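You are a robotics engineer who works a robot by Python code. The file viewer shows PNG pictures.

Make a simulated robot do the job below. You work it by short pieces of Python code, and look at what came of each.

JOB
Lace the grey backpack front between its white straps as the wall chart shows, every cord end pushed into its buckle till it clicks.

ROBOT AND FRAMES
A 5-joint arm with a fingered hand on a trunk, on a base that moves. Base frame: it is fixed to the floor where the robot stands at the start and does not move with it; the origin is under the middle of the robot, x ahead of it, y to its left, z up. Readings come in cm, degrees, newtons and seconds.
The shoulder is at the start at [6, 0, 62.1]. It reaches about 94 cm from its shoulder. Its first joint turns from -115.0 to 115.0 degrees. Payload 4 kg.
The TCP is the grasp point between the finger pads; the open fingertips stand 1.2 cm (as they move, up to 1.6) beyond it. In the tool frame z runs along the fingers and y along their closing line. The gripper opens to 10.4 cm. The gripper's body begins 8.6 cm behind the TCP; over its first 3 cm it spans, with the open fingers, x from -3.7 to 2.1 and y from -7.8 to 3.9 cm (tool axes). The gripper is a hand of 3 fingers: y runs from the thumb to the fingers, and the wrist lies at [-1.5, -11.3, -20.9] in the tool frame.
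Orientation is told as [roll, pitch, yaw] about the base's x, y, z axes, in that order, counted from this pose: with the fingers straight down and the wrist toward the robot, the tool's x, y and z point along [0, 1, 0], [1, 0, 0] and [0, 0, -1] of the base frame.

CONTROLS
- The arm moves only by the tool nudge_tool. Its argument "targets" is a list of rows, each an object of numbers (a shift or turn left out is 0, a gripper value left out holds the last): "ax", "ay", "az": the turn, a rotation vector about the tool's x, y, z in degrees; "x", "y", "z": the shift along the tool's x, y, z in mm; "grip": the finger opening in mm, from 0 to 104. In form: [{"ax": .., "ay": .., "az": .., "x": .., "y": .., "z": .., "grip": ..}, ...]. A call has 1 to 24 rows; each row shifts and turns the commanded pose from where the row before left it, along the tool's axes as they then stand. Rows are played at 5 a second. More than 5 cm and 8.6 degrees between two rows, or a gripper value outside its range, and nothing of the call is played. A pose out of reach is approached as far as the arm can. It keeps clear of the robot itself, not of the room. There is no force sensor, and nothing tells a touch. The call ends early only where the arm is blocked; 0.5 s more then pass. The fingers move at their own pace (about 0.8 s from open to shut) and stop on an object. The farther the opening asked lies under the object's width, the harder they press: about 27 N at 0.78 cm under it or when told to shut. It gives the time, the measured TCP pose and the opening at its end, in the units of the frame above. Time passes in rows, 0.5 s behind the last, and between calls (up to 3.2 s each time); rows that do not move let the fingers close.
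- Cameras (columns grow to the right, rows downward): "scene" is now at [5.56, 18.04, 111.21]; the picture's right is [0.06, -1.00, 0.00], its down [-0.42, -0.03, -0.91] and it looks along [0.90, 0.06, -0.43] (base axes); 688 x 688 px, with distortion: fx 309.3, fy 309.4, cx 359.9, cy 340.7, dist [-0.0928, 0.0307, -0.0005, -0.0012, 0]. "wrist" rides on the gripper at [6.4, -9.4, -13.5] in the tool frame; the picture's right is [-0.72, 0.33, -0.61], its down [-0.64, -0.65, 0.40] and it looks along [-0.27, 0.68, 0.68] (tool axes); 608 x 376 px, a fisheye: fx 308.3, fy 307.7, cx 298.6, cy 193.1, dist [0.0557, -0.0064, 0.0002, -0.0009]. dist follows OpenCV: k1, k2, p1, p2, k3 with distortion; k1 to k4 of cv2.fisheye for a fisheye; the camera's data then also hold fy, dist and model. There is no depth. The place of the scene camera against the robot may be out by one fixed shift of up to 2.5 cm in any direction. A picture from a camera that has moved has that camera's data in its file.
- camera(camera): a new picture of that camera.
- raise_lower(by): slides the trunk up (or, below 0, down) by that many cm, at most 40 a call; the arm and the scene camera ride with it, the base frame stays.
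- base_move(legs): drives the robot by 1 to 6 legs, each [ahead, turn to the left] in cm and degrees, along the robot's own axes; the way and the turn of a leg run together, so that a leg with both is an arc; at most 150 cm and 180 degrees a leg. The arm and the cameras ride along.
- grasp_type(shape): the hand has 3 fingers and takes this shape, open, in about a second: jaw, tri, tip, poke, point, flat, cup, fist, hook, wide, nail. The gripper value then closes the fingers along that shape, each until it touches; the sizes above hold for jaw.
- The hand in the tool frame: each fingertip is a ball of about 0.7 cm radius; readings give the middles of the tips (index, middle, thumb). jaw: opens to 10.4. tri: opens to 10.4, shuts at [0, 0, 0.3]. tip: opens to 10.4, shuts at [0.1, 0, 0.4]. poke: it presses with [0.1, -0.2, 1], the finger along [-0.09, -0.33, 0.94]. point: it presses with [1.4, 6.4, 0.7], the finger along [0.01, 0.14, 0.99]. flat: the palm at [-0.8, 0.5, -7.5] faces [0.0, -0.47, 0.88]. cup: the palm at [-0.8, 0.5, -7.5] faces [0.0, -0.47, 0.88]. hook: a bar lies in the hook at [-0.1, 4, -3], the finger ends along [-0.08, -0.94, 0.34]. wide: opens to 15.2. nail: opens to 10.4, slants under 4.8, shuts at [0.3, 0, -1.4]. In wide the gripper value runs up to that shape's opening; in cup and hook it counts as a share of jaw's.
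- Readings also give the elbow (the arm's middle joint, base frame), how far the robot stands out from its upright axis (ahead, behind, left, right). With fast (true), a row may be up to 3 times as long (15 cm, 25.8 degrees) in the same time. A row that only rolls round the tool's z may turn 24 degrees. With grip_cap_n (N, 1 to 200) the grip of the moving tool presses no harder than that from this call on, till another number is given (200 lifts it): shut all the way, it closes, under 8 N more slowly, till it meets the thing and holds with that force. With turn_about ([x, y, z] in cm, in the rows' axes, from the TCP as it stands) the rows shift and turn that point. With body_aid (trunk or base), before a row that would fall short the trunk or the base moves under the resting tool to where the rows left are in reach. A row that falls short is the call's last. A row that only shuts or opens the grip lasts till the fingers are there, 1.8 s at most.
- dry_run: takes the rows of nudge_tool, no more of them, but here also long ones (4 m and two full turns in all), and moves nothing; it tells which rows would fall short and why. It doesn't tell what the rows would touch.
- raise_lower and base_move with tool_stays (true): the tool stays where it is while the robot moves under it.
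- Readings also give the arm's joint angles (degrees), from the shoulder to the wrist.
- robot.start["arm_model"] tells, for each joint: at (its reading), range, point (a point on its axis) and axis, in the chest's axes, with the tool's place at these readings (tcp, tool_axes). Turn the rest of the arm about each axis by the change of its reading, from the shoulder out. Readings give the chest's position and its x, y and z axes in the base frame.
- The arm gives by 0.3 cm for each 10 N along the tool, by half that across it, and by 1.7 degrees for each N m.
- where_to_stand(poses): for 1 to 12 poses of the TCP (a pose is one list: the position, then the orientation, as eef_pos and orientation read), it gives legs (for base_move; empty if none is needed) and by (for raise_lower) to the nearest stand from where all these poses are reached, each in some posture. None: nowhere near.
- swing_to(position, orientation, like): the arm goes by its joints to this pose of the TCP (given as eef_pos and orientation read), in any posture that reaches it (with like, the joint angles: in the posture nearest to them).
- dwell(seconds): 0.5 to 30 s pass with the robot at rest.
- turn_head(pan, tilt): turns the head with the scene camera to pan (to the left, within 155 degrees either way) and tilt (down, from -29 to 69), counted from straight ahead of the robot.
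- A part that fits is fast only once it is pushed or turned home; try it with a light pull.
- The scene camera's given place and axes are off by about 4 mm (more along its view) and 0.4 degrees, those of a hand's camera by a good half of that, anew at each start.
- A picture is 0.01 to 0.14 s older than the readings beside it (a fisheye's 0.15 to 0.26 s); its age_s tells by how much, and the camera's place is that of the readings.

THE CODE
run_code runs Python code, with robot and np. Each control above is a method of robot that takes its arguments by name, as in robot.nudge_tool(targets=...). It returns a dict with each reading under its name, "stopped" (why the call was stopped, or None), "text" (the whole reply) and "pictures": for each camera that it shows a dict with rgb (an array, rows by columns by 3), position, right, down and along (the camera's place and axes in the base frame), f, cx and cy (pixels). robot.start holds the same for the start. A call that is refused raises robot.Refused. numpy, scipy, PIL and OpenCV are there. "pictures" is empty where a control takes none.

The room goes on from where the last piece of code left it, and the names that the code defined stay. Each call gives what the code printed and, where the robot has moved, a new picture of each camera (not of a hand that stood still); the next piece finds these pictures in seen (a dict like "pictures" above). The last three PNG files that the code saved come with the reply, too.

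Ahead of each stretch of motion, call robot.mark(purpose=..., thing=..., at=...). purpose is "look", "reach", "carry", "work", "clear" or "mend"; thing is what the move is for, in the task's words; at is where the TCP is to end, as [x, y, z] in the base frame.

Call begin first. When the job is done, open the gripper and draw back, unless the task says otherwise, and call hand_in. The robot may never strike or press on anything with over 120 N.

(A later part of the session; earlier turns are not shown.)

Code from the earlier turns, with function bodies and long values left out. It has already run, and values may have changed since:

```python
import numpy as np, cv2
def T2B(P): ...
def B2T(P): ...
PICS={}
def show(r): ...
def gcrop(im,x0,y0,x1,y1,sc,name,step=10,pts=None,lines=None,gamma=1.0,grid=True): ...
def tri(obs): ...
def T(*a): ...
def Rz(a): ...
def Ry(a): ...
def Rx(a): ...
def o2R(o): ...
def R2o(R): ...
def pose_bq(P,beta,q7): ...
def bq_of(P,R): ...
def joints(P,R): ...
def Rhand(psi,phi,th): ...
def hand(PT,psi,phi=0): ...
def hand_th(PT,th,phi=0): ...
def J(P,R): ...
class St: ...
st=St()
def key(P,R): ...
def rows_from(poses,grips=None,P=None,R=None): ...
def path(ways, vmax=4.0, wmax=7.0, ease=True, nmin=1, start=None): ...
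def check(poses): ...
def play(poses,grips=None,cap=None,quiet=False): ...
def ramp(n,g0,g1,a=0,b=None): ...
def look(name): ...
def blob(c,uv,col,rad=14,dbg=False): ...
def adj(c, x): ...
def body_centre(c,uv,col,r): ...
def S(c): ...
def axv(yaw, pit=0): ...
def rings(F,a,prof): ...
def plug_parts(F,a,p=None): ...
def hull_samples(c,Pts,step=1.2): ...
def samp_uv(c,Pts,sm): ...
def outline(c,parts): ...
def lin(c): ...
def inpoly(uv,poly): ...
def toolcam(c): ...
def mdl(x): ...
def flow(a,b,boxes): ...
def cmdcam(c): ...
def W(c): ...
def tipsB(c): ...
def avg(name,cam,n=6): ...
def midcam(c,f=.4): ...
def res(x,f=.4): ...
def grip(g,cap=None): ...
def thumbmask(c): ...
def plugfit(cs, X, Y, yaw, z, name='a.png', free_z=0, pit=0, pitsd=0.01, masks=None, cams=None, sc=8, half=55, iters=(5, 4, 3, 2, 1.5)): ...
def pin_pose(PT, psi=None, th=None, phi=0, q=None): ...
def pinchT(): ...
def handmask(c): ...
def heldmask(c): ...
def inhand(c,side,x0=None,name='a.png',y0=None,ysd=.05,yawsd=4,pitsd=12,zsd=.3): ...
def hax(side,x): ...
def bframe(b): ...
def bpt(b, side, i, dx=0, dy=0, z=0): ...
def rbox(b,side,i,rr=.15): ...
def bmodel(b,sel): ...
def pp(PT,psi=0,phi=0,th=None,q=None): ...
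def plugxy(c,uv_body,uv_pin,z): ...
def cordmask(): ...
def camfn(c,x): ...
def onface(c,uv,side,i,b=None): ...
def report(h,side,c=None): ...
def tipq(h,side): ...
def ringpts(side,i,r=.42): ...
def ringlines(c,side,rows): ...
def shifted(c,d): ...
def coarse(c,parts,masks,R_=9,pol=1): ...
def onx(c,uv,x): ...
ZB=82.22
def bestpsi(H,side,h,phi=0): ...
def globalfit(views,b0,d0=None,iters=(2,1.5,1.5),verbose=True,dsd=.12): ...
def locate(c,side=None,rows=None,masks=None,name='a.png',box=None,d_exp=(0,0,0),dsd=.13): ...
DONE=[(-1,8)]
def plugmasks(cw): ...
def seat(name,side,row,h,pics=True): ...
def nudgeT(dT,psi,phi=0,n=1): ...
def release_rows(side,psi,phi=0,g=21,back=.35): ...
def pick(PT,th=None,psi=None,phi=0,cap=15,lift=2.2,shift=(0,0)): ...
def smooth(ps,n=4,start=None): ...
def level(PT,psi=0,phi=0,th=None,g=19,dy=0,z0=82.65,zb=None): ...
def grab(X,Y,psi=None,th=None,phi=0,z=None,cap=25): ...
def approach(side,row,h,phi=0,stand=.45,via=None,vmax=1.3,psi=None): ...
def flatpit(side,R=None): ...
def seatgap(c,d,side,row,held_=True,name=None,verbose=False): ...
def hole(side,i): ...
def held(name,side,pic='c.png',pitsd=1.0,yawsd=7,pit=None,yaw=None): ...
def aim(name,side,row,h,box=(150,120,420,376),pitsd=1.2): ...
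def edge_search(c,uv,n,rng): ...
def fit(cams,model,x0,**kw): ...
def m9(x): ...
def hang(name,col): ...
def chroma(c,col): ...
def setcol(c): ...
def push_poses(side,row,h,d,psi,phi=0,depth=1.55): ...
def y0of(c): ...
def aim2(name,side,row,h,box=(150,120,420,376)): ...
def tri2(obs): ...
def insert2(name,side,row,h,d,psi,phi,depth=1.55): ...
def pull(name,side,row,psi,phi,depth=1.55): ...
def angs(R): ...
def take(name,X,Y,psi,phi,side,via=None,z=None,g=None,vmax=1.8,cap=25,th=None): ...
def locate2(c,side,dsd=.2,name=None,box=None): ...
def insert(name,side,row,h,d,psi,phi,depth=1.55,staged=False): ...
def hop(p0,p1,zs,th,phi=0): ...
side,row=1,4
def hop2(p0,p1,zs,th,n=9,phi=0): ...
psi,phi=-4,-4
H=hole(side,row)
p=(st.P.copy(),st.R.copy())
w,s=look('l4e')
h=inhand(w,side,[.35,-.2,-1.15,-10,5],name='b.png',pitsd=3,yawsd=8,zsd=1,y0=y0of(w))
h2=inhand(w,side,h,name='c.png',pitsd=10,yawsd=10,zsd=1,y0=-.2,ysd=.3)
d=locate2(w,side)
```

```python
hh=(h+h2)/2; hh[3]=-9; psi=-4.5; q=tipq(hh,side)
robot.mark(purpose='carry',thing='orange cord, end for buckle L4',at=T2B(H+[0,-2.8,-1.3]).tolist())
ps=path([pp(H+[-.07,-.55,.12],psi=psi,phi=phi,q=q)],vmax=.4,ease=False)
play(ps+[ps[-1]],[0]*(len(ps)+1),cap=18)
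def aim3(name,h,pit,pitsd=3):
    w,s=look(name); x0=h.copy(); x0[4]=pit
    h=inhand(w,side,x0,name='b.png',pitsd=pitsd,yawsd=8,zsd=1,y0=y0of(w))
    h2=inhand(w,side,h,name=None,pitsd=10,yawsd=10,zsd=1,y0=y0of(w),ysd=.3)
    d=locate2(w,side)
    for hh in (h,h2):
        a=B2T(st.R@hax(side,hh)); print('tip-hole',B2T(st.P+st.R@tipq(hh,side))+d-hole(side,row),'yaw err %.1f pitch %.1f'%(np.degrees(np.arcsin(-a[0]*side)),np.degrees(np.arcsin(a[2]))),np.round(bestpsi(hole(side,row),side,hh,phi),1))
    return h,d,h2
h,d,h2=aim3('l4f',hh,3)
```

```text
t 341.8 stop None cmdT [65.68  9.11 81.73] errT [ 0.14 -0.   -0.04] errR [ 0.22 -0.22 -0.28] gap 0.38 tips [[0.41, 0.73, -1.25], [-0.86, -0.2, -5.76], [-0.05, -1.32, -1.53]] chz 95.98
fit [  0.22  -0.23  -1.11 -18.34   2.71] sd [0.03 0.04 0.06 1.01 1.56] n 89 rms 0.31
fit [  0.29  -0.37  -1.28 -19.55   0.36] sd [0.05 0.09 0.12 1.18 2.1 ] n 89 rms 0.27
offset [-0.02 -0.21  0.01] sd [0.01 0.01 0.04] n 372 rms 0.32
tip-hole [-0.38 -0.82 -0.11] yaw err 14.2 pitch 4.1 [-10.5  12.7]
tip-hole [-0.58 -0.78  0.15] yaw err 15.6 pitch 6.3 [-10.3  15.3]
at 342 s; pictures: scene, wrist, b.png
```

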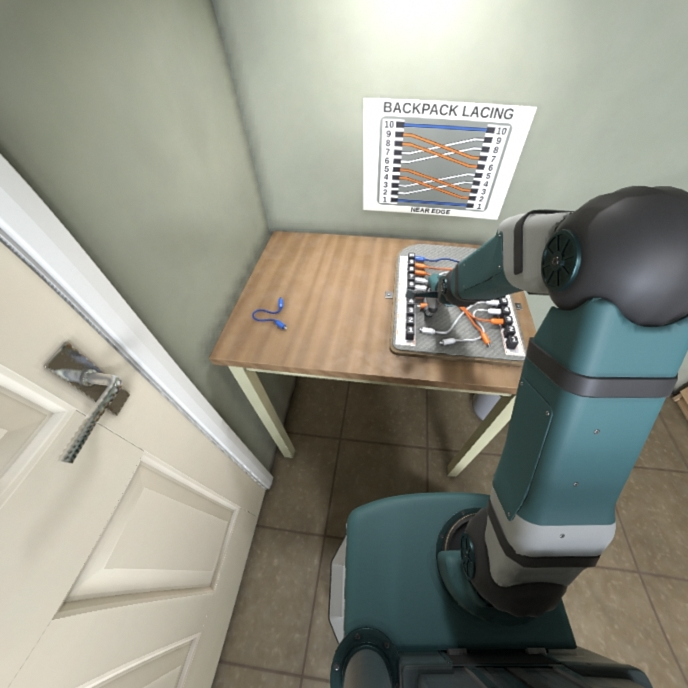

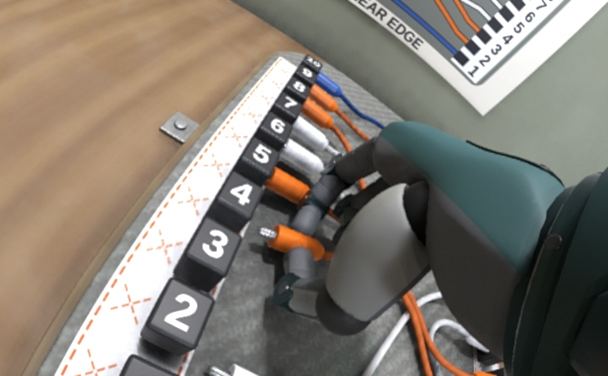

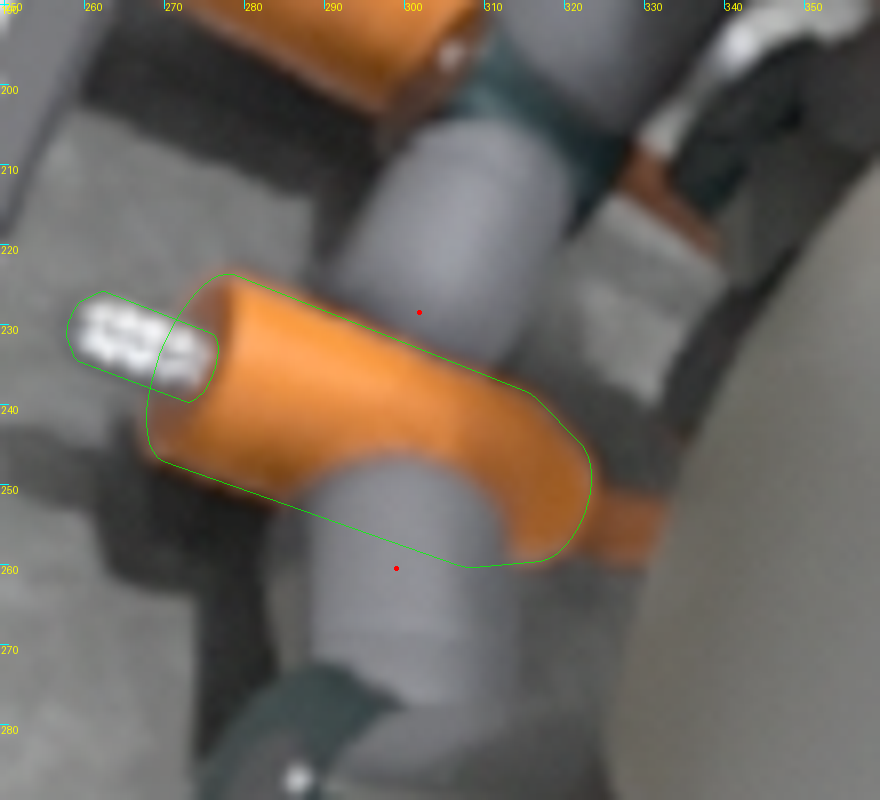

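```python
robot.mark(purpose='mend',thing='orange cord end for buckle L4',at=T2B([64.2,6.8,80.9]).tolist())
psi,phi=-6,-1
ps=path([pp((64.8,7.8,83.1),psi=psi,phi=-3),pp((64.2,6.8,82.6),psi=psi,phi=phi)],vmax=1.1,ease=False)
e=[pp((64.2,6.8,ZB+.12),psi=psi,phi=phi),pp((64.2,6.8,ZB+.02),psi=psi,phi=phi),pp((64.2,6.8,ZB+.02),psi=psi,phi=phi)]
play(ps+e,[None]*len(ps)+[19,19,19],cap=25)
w,s=look('l4l2'); x=plugfit([w],64.1,6.8,100,82.17); print(x,angs(st.R))
```

```text
t 343.4 stop None cmdT [64.34  6.7  80.84] errT [ 0.18 -0.02  0.02] errR [ 0.05 -0.31 -0.2 ] gap 2.04 tips [[0.32, 1.7, -1.36], [-0.96, -0.4, -4.74], [0.18, -1.66, -1.64]] chz 95.99
fit [64.23  6.93 91.06 82.17 -0.  ] sd [0.01 0.01 0.53 0.   0.01] n 90 rms 0.27
[64.23  6.93 91.06 82.17 -0.  ] (np.float64(7.314756856692027), np.float64(0.9999999999999997), np.float64(-5.871622111531593))
at 343 s; pictures: scene, wrist, a.png
```

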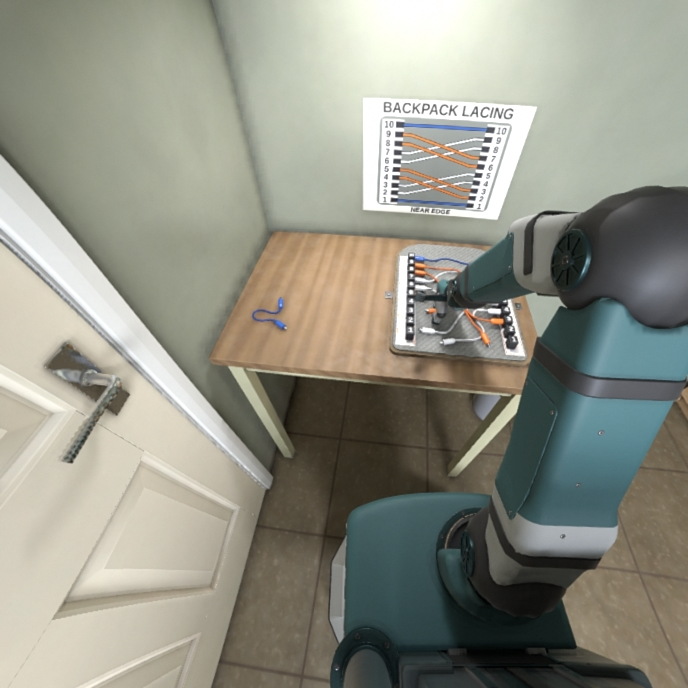

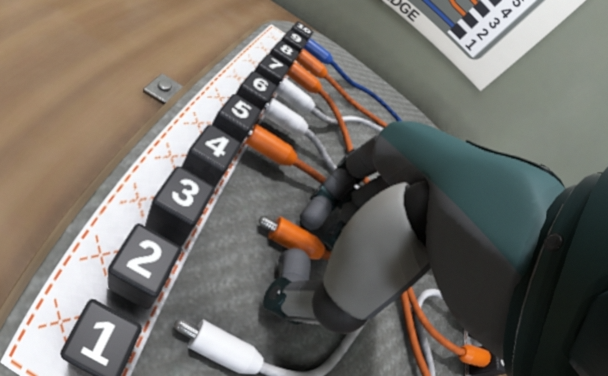

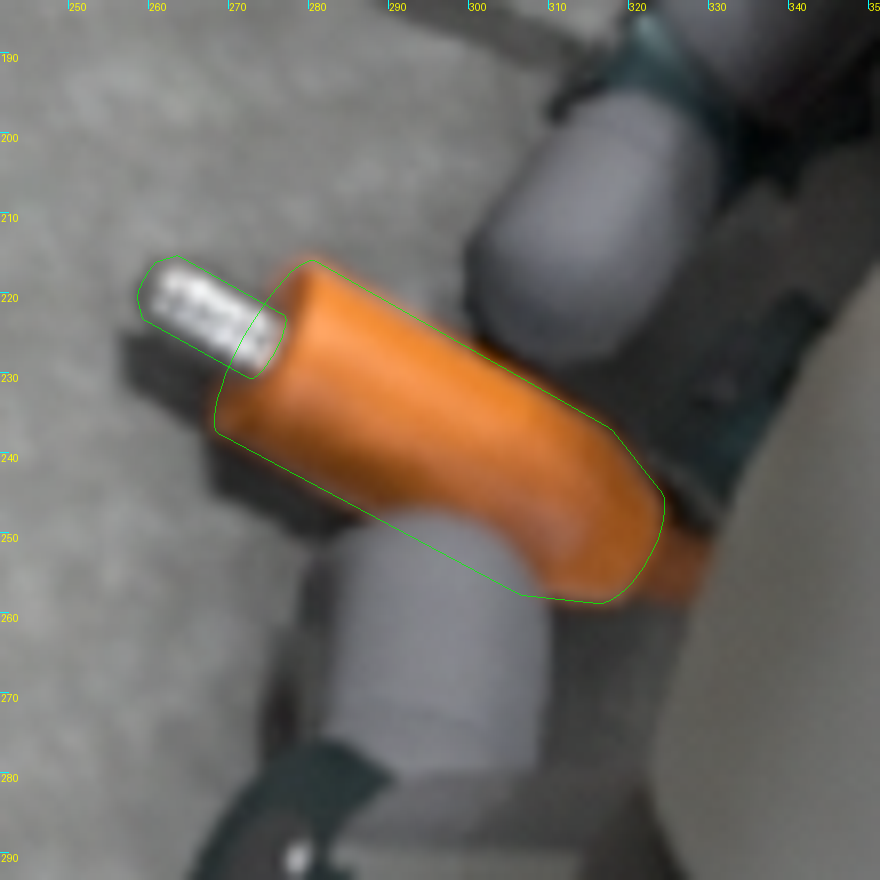

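```python
h=take('l4h2',64.23,6.85,psi,phi,side,z=ZB-.06,vmax=1.5,cap=18)
phi=-4; hh=h.copy(); hh[3]=np.clip(h[3],-6,0); hh[4]-=1.5
robot.mark(purpose='carry',thing='orange cord, end for buckle L4',at=T2B(H+[0,-2.8,-1.3]).tolist())
psi,e=bestpsi(H,side,hh,phi); q=tipq(hh,side); print(psi,e)
play(path([pp(H+[-.8,-2.2,.1],psi=psi,phi=-2.5,q=q),pp(H+[-.15,-.9,.25],psi=psi,phi=phi,q=q),pp(H+[-.1,-.45,.2],psi=psi,phi=phi,q=q)],vmax=1.2,wmax=5))
h,d,h2=aim3('l4g',h,st.pit-1.5,pitsd=1.5)
```

```text
t 345.2 stop None cmdT [64.37  6.75 80.76] errT [ 0.23 -0.15  0.2 ] errR [ 0.1  -0.41 -0.1 ] gap 0.78 tips [[0.41, 0.9, -1.39], [-0.87, -0.43, -5.01], [0.33, -1.33, -1.6]] chz 95.98
fit [ 0.32 -0.09 -1.3  -6.07  7.4 ] sd [0.03 0.04 0.05 0.83 0.95] n 93 rms 0.21
centre [64.27  6.92 82.09] yaw 90.0 pitch -0.2 tip [64.27  9.32 82.08]
[ 0.32 -0.09 -1.3  -6.07  7.4 ] 7.3555821126830745
-4.052502801588785 2.9624117568913597
t 346.5 stop None cmdT [65.39  9.12 81.86] errT [ 0.15 -0.05 -0.11] errR [ 0.06 -0.   -0.34] gap 0.56 tips [[0.33, 0.93, -1.41], [-0.88, -0.21, -5.8], [0.21, -1.3, -1.58]] chz 95.99
fit [ 0.33 -0.11 -1.29 -5.98  5.42] sd [0.03 0.04 0.05 1.11 1.34] n 93 rms 0.28
fit [ 0.29 -0.08 -1.25 -7.05  3.87] sd [0.05 0.08 0.1  2.14 2.96] n 91 rms 0.26
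offset [ 0.08 -0.11 -0.18] sd [0.01 0.   0.03] n 374 rms 0.24
tip-hole [ 0.04 -0.59 -0.05] yaw err 2.1 pitch 2.4 [-3.8  3.3]
tip-hole [ 0.03 -0.63 -0.03] yaw err 3.3 pitch 3.8 [-3.8  5.2]
at 346 s; pictures: scene, wrist, c.png, b.png
```

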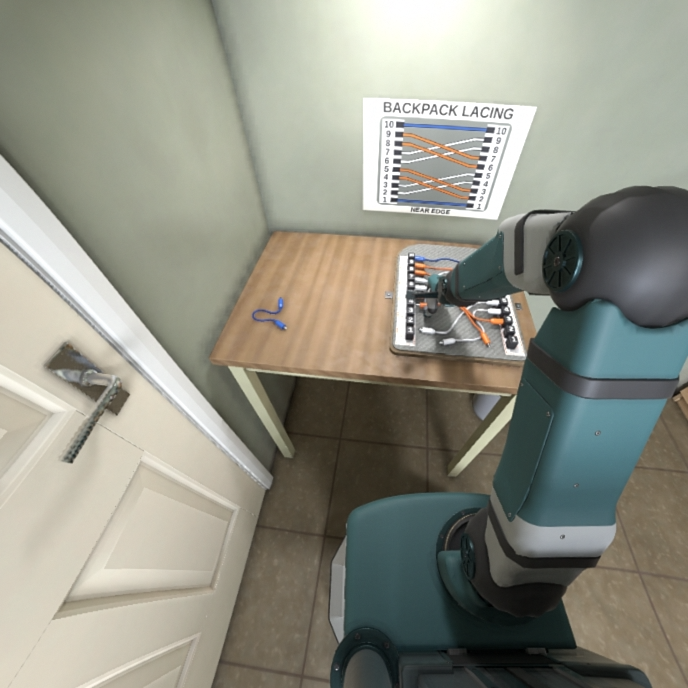

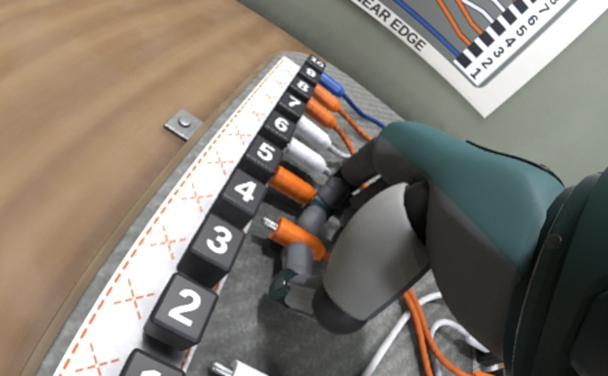

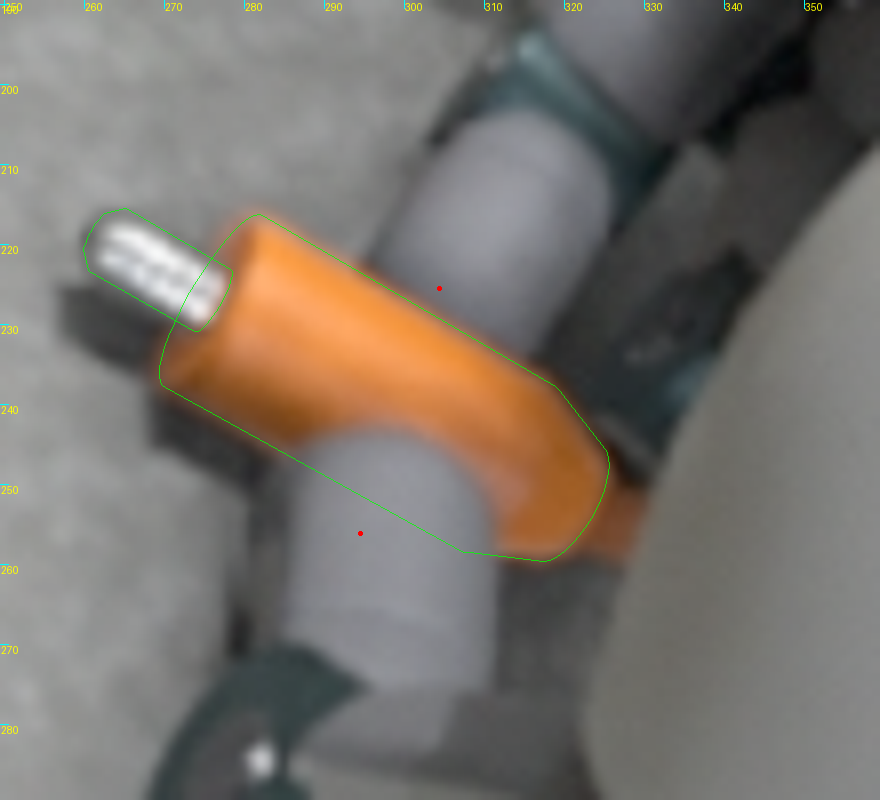

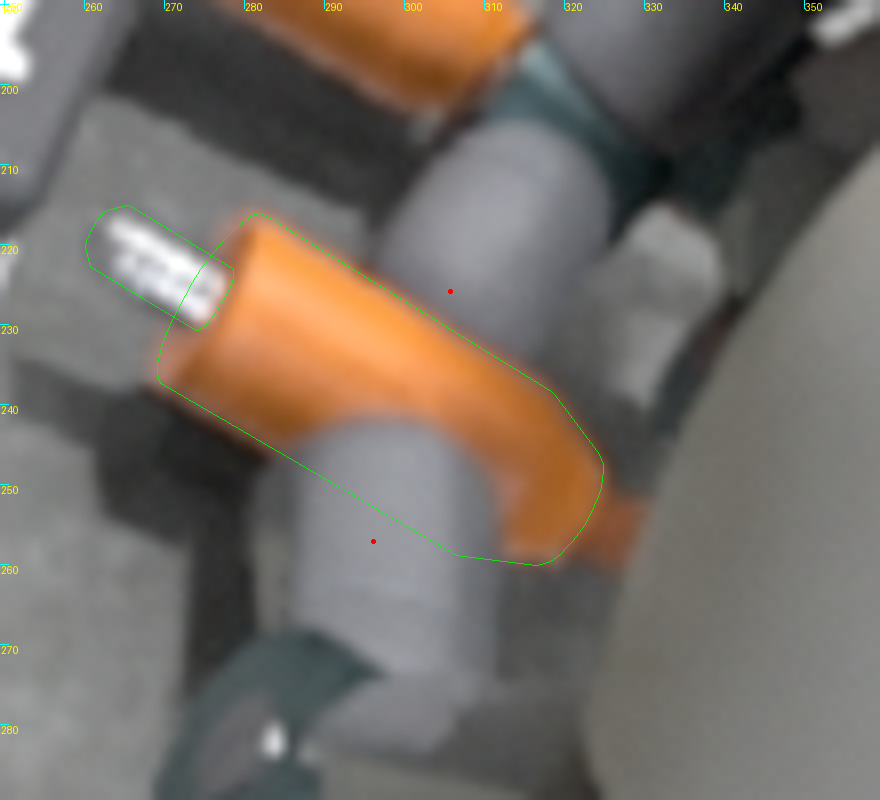

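```python
def insert(name,side,row,h,d,psi,phi,depth=1.6,staged=False,cap=19):
    ps=push_poses(side,row,h,d,psi,phi,depth)
    if staged:
        play(ps[:-3],cap=cap); w,_=look(name+'m'); hm=inhand(w,side,h,name=None,pitsd=3,yawsd=6,zsd=1,y0=h[1]); dm=locate2(w,side)
        tip=B2T(st.P+st.R@tipq(hm,side))+dm-hole(side,row); print('half way: tip',tip)
        if tip[1]*side<.15: print('STALLED?'); return False
        ps=ps[-3:]
    play(ps,cap=cap)
    w,_=look(name+'a'); d2=locate2(w,side); g=seatgap(w,d2,side,row,name='a.png'); print('pushed: gap',g,'d',d2)
    if abs(g[0])>.15 or abs(g[1])>.2: print('NOT SEATED?'); return False
    return pull(name,side,row,psi,phi,depth)
h=(h+h2)/2
robot.mark(purpose='work',thing='orange cord end into buckle L4',at=T2B(H+[0,-1.5,-1.3]).tolist())
ok=insert('l4i',side,row,h,d,psi,phi,depth=1.62); print(ok)
```

```text
t 348.1 stop None cmdT [65.26 11.25 81.95] errT [ 0.09 -0.52  0.05] errR [ 0.34 -0.13 -0.82] gap 0.49 tips [[0.32, 0.79, -1.42], [-0.8, -0.2, -5.9], [0.07, -1.11, -1.57]] chz 95.9
offset [ 0.16 -0.18 -0.12] sd [0.02 0.01 0.04] n 401 rms 0.43
pushed: gap [ 0.07  0.01 -0.  ] d [ 0.21 -0.65 -0.2 ]
t 349.2 stop None cmdT [65.26 10.11 81.95] errT [0.26 0.17 0.1 ] errR [ 0.08 -0.61  0.06] gap 0.49 tips [[0.44, 0.8, -1.3], [-0.8, -0.2, -5.9], [0.3, -1.31, -1.42]] chz 96.03
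offset [ 0.18  0.3  -0.09] sd [0.02 0.01 0.04] n 408 rms 0.20
pulled: gap [ 0.07 -0.03 -0.03] hand held back by 0.30
True
at 349 s; pictures: scene, wrist, a.png, b.png
```

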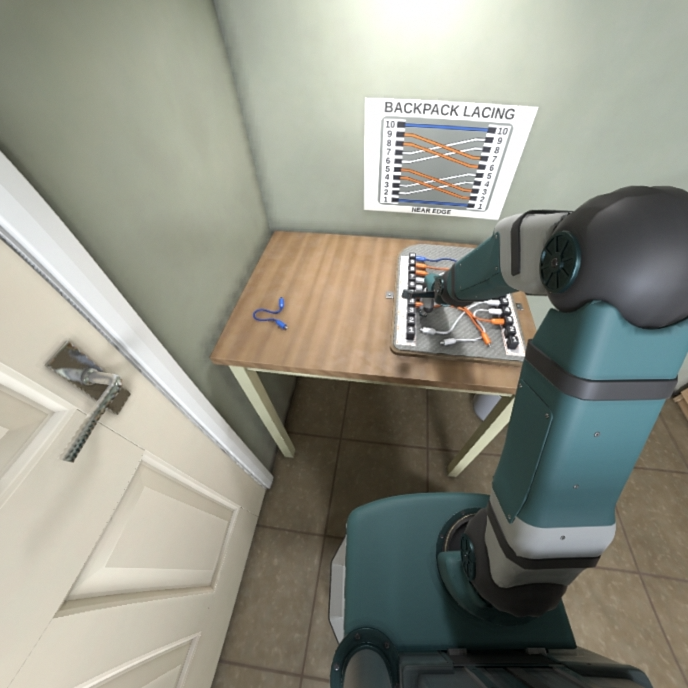

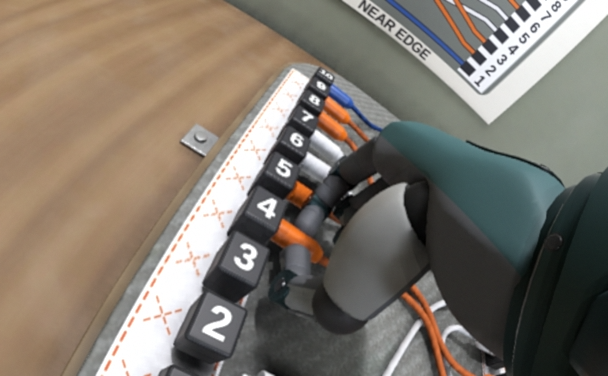

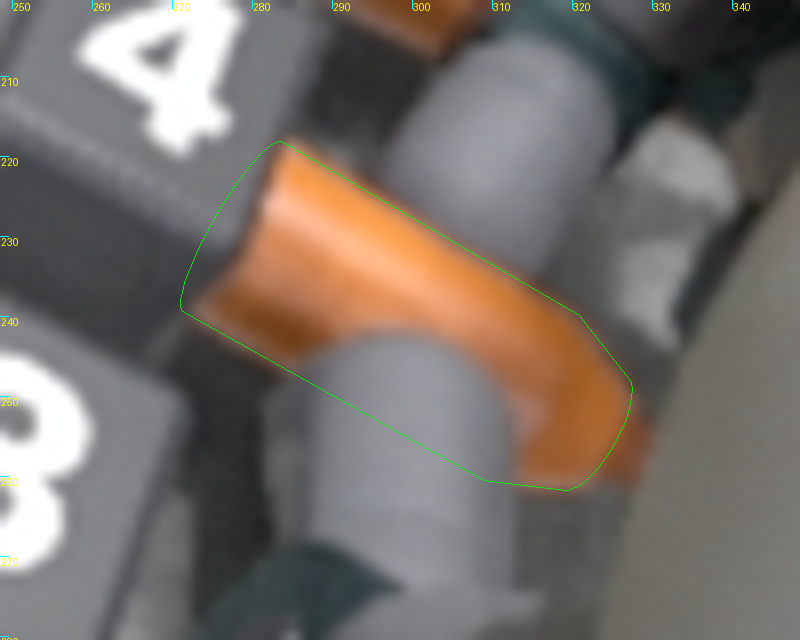

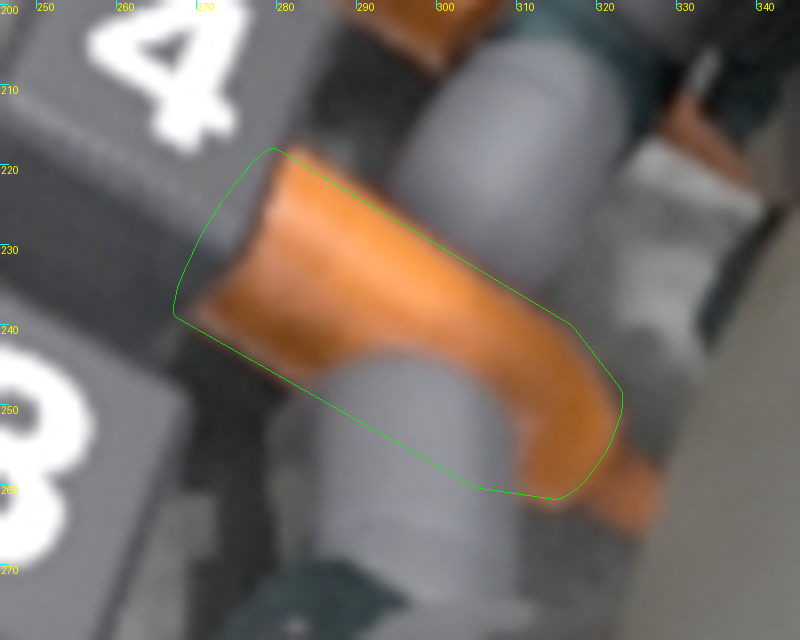

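```python
DONE.append((1,4)); setcol('w')
x=plugfit([PICS['wl4l2']],57.56,8.62,80,82.17,iters=(10,8,6,5,4,3,2,1.5),name='a.png'); print(x)
assert abs(x[0]-57.56)<.5 and abs(x[1]-8.62)<.5
hn=np.array([.3,-.1,-1.3,-5,6.]); print(bestpsi(hole(1,3),1,hn,-4),[ (p_,round(pin_pose((x[0],x[1],ZB),psi=p_,phi=-1)[2],1)) for p_ in (-9,-6,-3,0,3)])
robot.mark(purpose='clear',thing='orange cord end in buckle L4',at=T2B([65.2,10,84.5]).tolist())
ps,gs,p0=release_rows(side,psi,phi,g=19)
up=path([pp(p0+[-.3,-.4,2.0],psi=psi,phi=phi)],start=ps[-1],vmax=1.2,ease=False)
play(ps+up,gs+[None]*len(up),cap=18)
X,Y=x[0],x[1]-.08; psi,phi=-3.5,-1; side,row=1,3
robot.mark(purpose='reach',thing='white cord, end for buckle L3',at=T2B([X,Y,80.9]).tolist())
h=take('l3h',X,Y,psi,phi,side,via=[(60.5,8.8,85.8),(X,Y,84.2)],z=ZB-.06,g=22,cap=18)
```

```text
fit [57.36  8.58 85.44 82.17  0.  ] sd [0.   0.01 0.28 0.   0.01] n 176 rms 0.3
[57.36  8.58 85.44 82.17  0.  ]
(np.float64(-3.287600805397361), np.float64(2.567829405430776)) [(-9, 11.7), (-6, 9.4), (-3, 7.1), (0, 4.9), (3, 2.7)]
t 350.7 stop None cmdT [64.96 10.06 83.95] errT [ 0.11 -0.07 -0.09] errR [ 0.24  0.08 -0.23] gap 2.23 tips [[0.18, 1.8, -1.38], [-0.72, -0.41, -4.74], [0.35, -1.81, -1.51]] chz 96.07
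t 353.4 stop None cmdT [57.5   8.41 80.76] errT [ 0.18 -0.02  0.08] errR [ 0.08 -0.11 -0.2 ] gap 1.0 tips [[0.42, 0.91, -1.5], [-0.72, -0.35, -4.91], [0.36, -1.31, -1.7]] chz 96.07
fit [ 0.19 -0.11 -1.3  -2.21  6.84] sd [0.03 0.04 0.05 0.78 0.92] n 122 rms 0.39
centre [57.37  8.45 82.07] yaw 88.7 pitch 0.5 tip [57.42 10.85 82.09]
[ 0.19 -0.11 -1.3  -2.21  6.84] 7.415174878000999
at 353 s; pictures: scene, wrist, a.png, c.png
```

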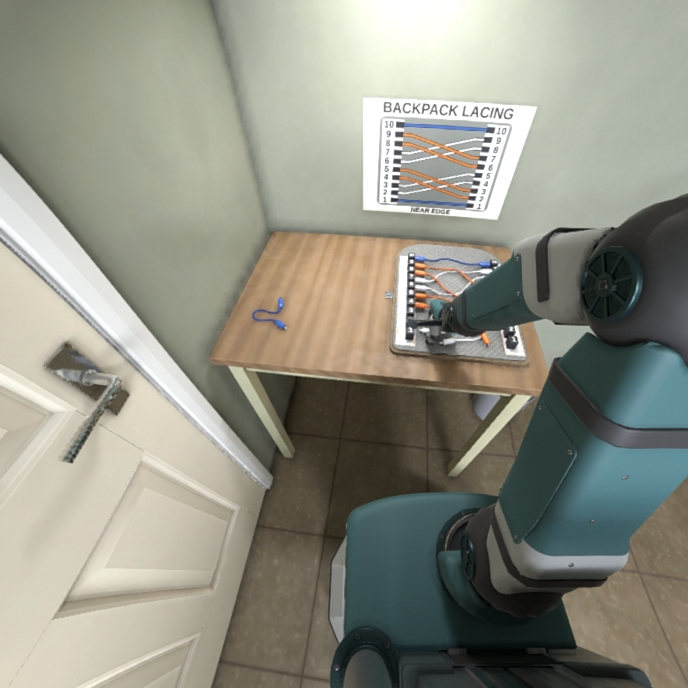

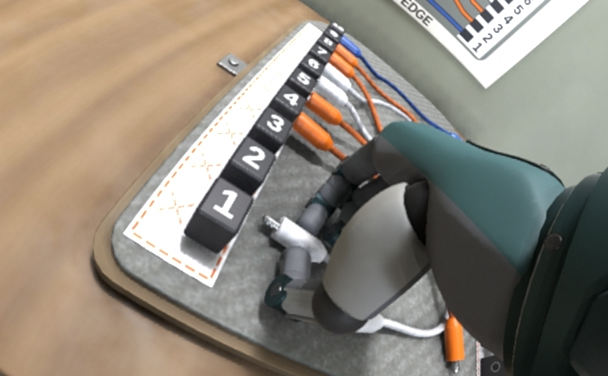

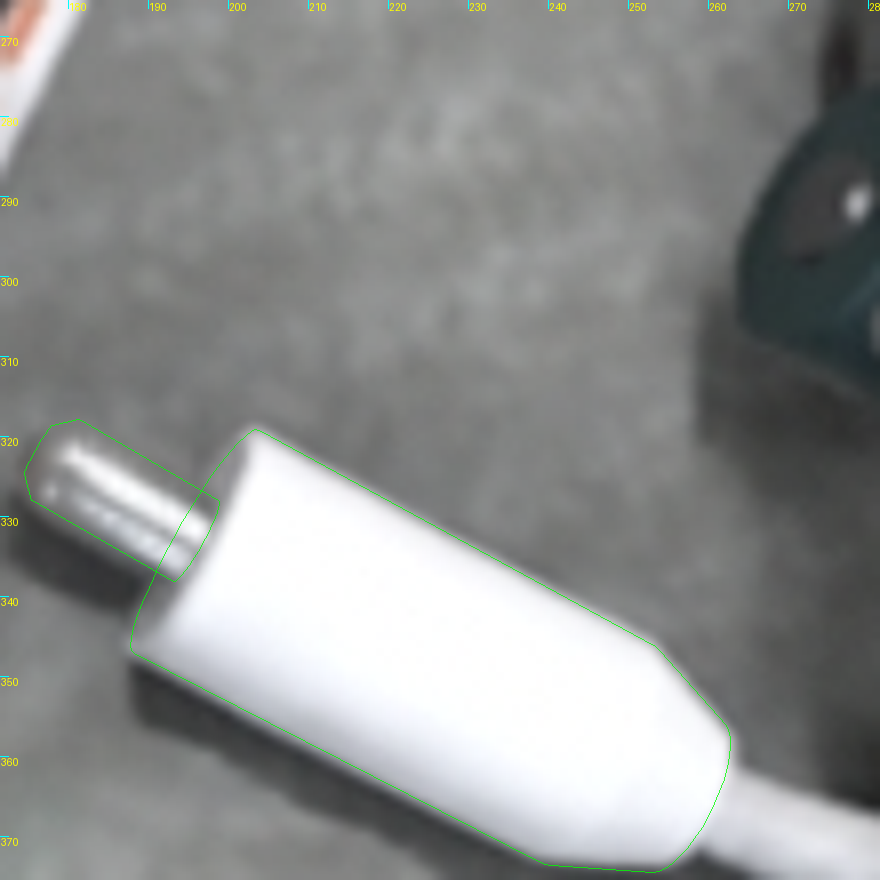

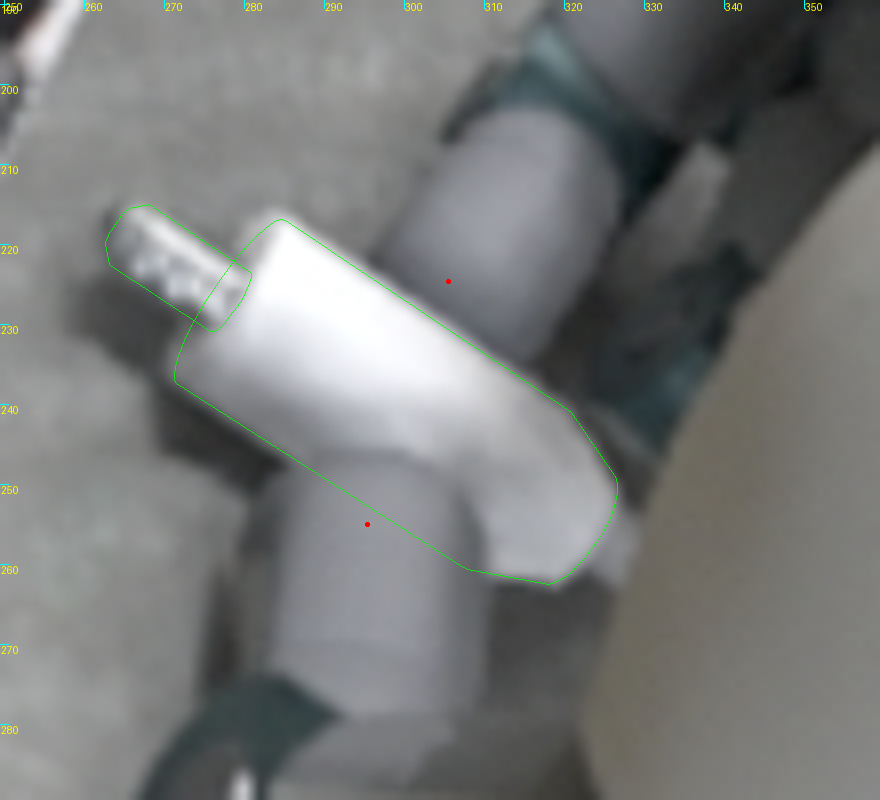

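```python
phi=-4; H=hole(side,row); hh=h.copy(); hh[3]=-4; hh[4]=6
robot.mark(purpose='carry',thing='white cord, end for buckle L3',at=T2B(H+[0,-2.8,-1.3]).tolist())
psi,e=bestpsi(H,side,hh,phi); q=tipq(hh,side); print(psi,e)
play(path([pp(H+[-4.0,-1.3,.0],psi=psi,phi=-2,q=q),pp(H+[-1.2,-1.1,.3],psi=psi,phi=phi,q=q),pp(H+[-.1,-.9,.25],psi=psi,phi=phi,q=q),pp(H+[-.1,-.45,.2],psi=psi,phi=phi,q=q)],vmax=1.4,wmax=5))
h,d,h2=aim3('l3b',h,st.pit-1.5,pitsd=1.5)
```

```text
-2.590226312627546 2.0634564598013347
t 355.1 stop None cmdT [62.17  9.22 81.91] errT [ 0.11 -0.18  0.04] errR [ 0.12 -0.21 -0.4 ] gap 0.59 tips [[0.33, 0.91, -1.3], [-0.86, -0.29, -5.85], [0.3, -1.34, -1.5]] chz 96.08
fit [ 0.33 -0.18 -1.33 -3.12  6.14] sd [0.02 0.04 0.05 0.95 1.2 ] n 123 rms 0.28
fit [ 0.34 -0.25 -1.41 -6.3   1.68] sd [0.05 0.09 0.11 1.7  2.37] n 118 rms 0.34
offset [ 0.06 -0.02 -0.04] sd [0.02 0.01 0.04] n 309 rms 0.26
tip-hole [-0.01 -0.49  0.11] yaw err 0.6 pitch 1.1 [-2.2  1.3]
tip-hole [-0.23 -0.5   0.37] yaw err 4.1 pitch 5.3 [-2.1  6.8]
at 355 s; pictures: scene, wrist, b.png
```

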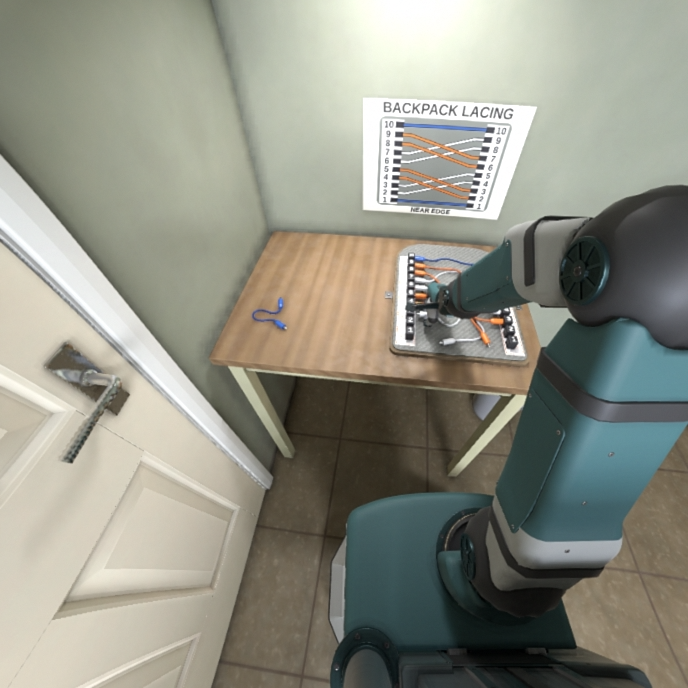

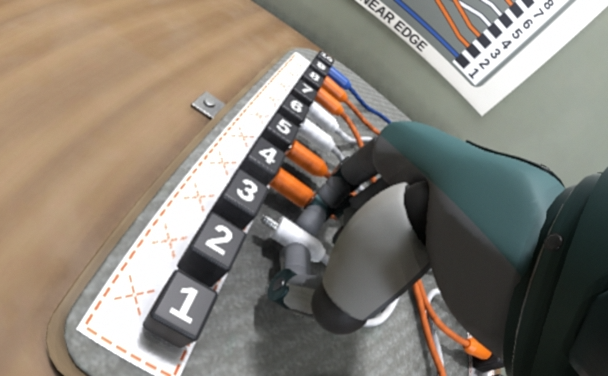

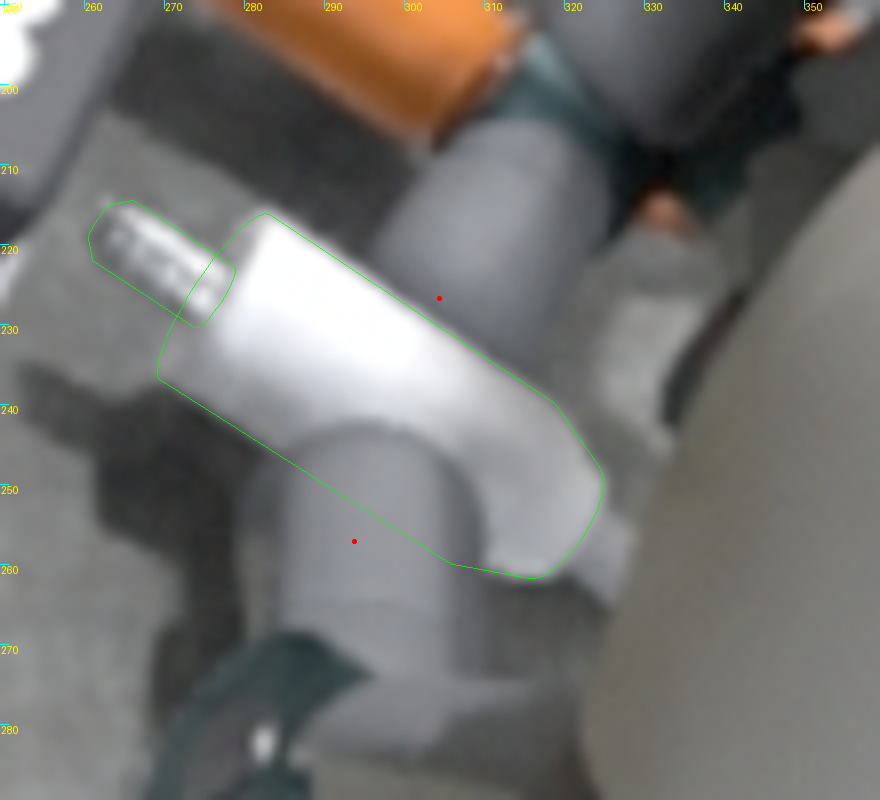

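```python
h=h*.8+h2*.2
robot.mark(purpose='work',thing='white cord end into buckle L3',at=T2B(H+[0,-1.5,-1.3]).tolist())
ok=insert('l3i',side,row,h,d,psi,phi,depth=1.62); print(ok)
```

```text
t 357.0 stop None cmdT [62.18 11.21 81.75] errT [ 0.19 -0.5   0.3 ] errR [ 0.35 -0.62 -0.58] gap 0.55 tips [[0.35, 0.78, -1.35], [-0.86, -0.29, -5.85], [0.1, -1.3, -1.56]] chz 95.95
offset [ 0.08 -0.13  0.06] sd [0.02 0.01 0.04] n 374 rms 0.41
pushed: gap [0.04 0.   0.  ] d [ 0.18 -0.57 -0.02]
t 358.1 stop None cmdT [62.18 10.06 81.75] errT [0.23 0.14 0.26] errR [-0.03 -0.5  -0.01] gap 0.54 tips [[0.35, 0.78, -1.35], [-0.86, -0.29, -5.85], [0.3, -1.44, -1.39]] chz 95.99
offset [0.11 0.27 0.04] sd [0.01 0.01 0.04] n 370 rms 0.18
pulled: gap [ 0.08 -0.02 -0.03] hand held back by 0.27
True
at 358 s; pictures: scene, wrist, a.png, b.png
```

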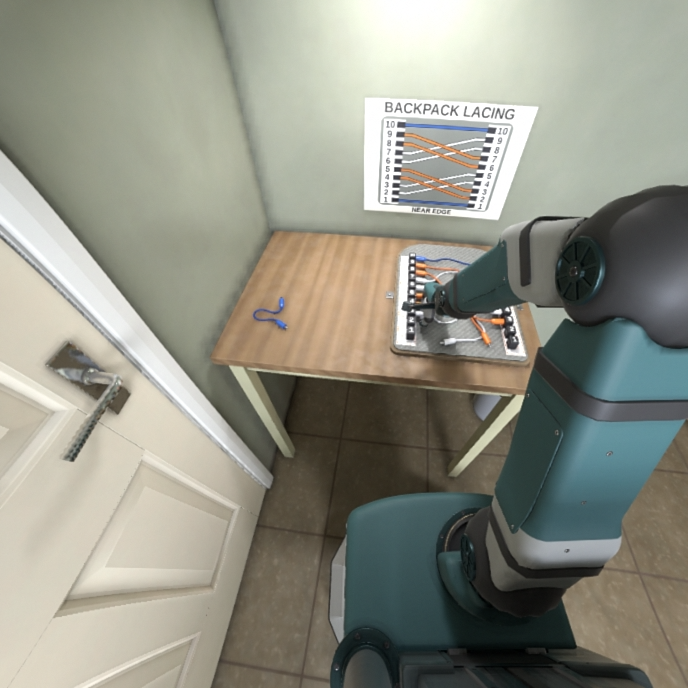

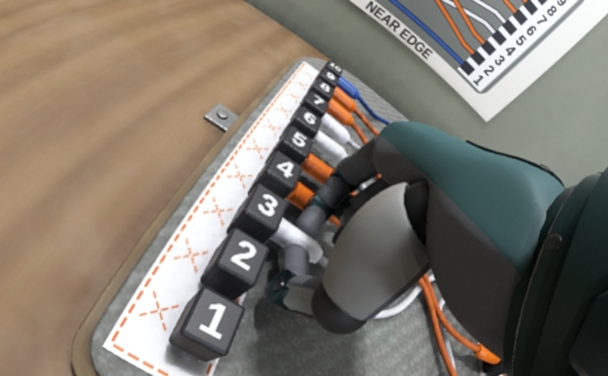

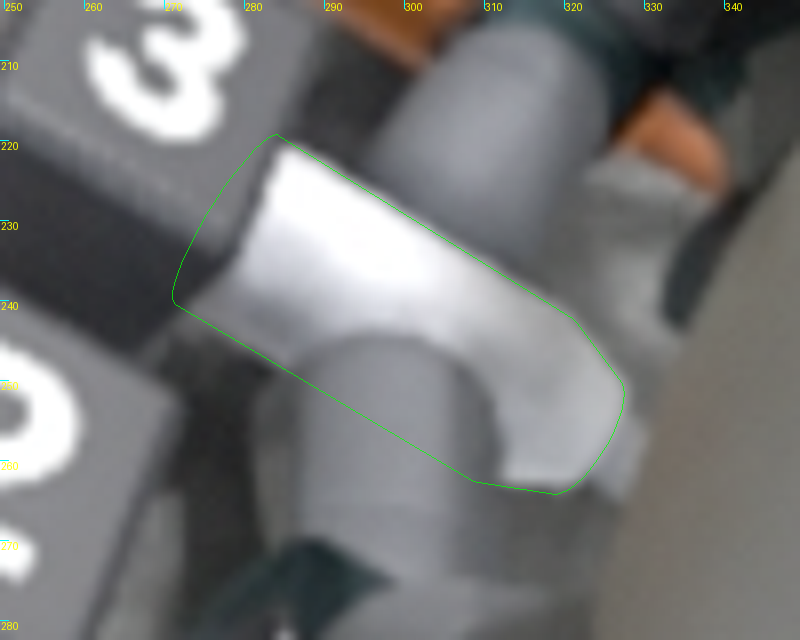

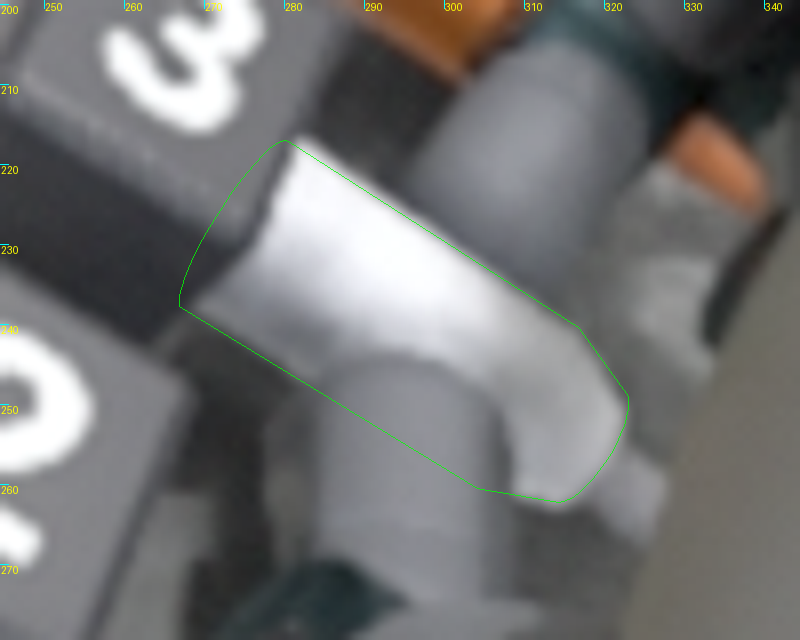

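```python
DONE.append((1,3))
x=plugfit([PICS['sl3ib']],55.2,3.6,108,82.17,name=None); print(x)
hn=np.array([.3,-.1,-1.3,-5,6.]); print(bestpsi(hole(1,2),1,hn,-4),[ (p_,round(pin_pose((x[0],x[1],ZB),psi=p_,phi=-1)[2],1)) for p_ in (-12,-9,-6,-3,0)])
robot.mark(purpose='clear',thing='white cord end in buckle L3',at=T2B([62,10,84.5]).tolist())
ps,gs,p0=release_rows(side,psi,phi,g=19)
up=path([pp(p0+[-.3,-.4,2.0],psi=psi,phi=phi)],start=ps[-1],vmax=1.2,ease=False)
play(ps+up,gs+[None]*len(up),cap=18)
X,Y=x[:2]; psi,phi=-8.5,-1; side,row=1,2
robot.mark(purpose='reach',thing='white cord, end for buckle L2',at=T2B([X,Y,80.9]).tolist())
ps=path([pp((58.5,6.5,86),psi=-6,phi=-2),pp((X,Y,85),psi=psi,phi=phi)],vmax=3)
play(ps,ramp(len(ps),19,27))
w,s=look('l2v'); x=plugfit([w],X,Y,x[2],82.17); print(x,angs(st.R))
```

```text
fit [ 54.98   3.83 110.13  82.17   0.  ] sd [0.06 0.1  2.52 0.   0.01] n 34 rms 0.16
[ 54.98   3.83 110.13  82.17   0.  ]
(np.float64(-3.120055960875474), np.float64(2.8540725019133153)) [(-12, 9.4), (-9, 7.1), (-6, 4.9), (-3, 2.8), (0, 0.6)]
t 359.5 stop None cmdT [61.88 10.01 83.75] errT [ 0.37 -0.12 -0.  ] errR [ 0.2  -0.11 -0.1 ] gap 2.27 tips [[0.26, 1.86, -1.32], [-0.94, -0.37, -4.81], [0.32, -1.81, -1.47]] chz 95.98
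t 360.9 stop None cmdT [55.11  3.71 83.6 ] errT [ 0.28  0.18 -0.  ] errR [ 0.21 -0.13 -0.1 ] gap 2.64 tips [[0.24, 2.1, -1.25], [-0.9, -0.37, -4.75], [0.14, -2.17, -1.54]] chz 95.99
fit [ 54.8    4.06 106.13  82.17   0.  ] sd [0.02 0.03 0.98 0.   0.01] n 98 rms 0.34
[ 54.8    4.06 106.13  82.17   0.  ] (np.float64(6.772983705101168), np.float64(1.000000000000008), np.float64(-8.381223274483062))
at 361 s; pictures: scene, wrist, a.png
```

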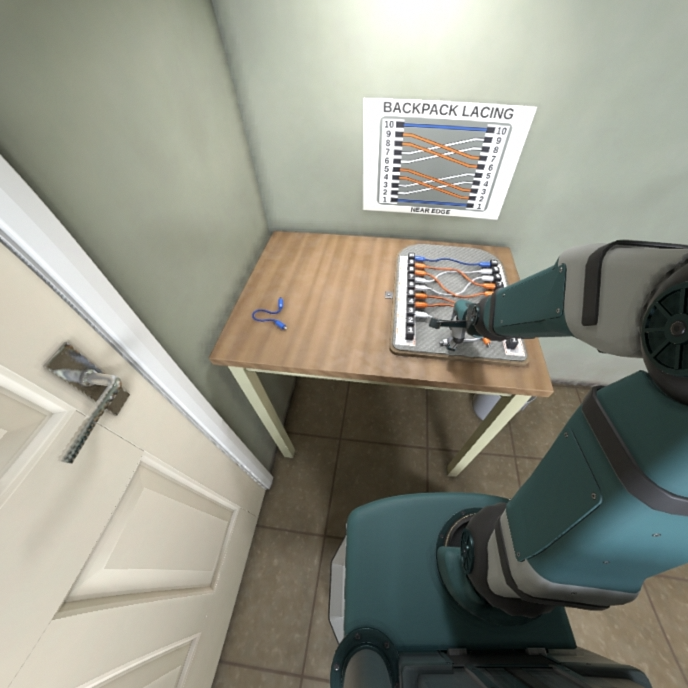

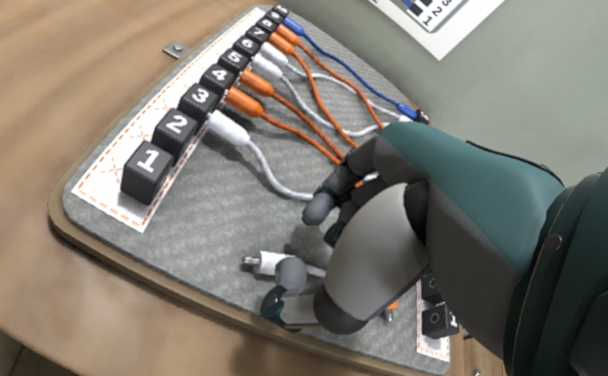

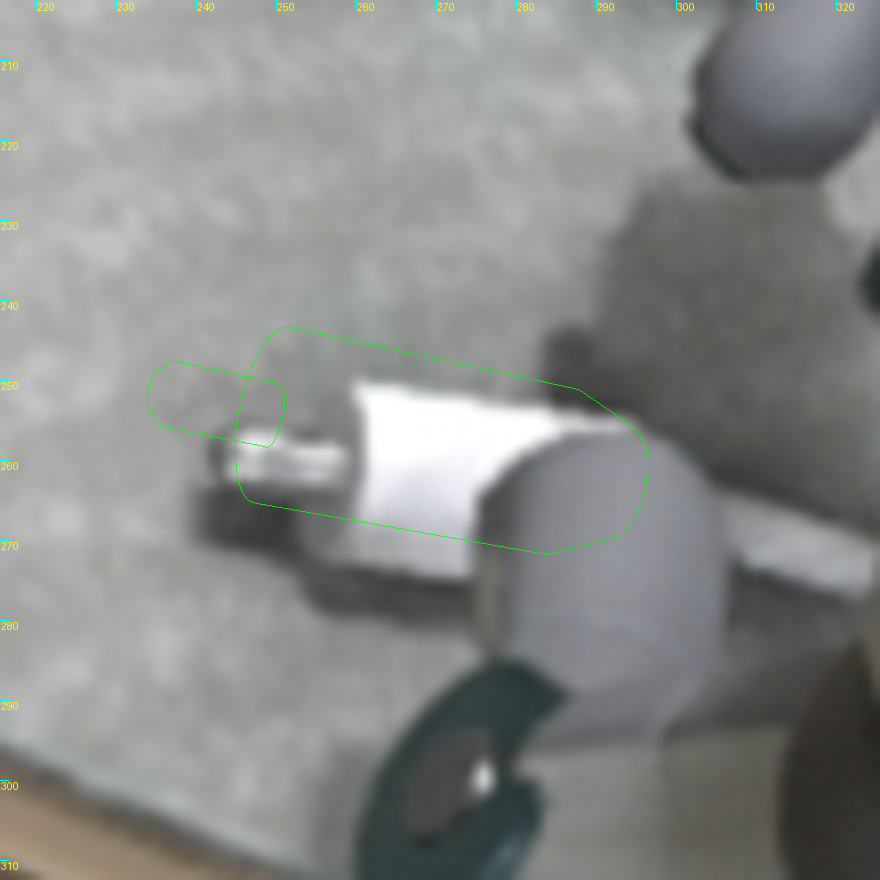

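```python
x=plugfit([w],54.8,3.3,113,82.17); print(x)
```

```text
fit [ 54.75   3.35 110.38  82.17   0.  ] sd [0.01 0.02 0.67 0.   0.01] n 76 rms 0.28
[ 54.75   3.35 110.38  82.17   0.  ]
at 361 s; pictures: a.png
```

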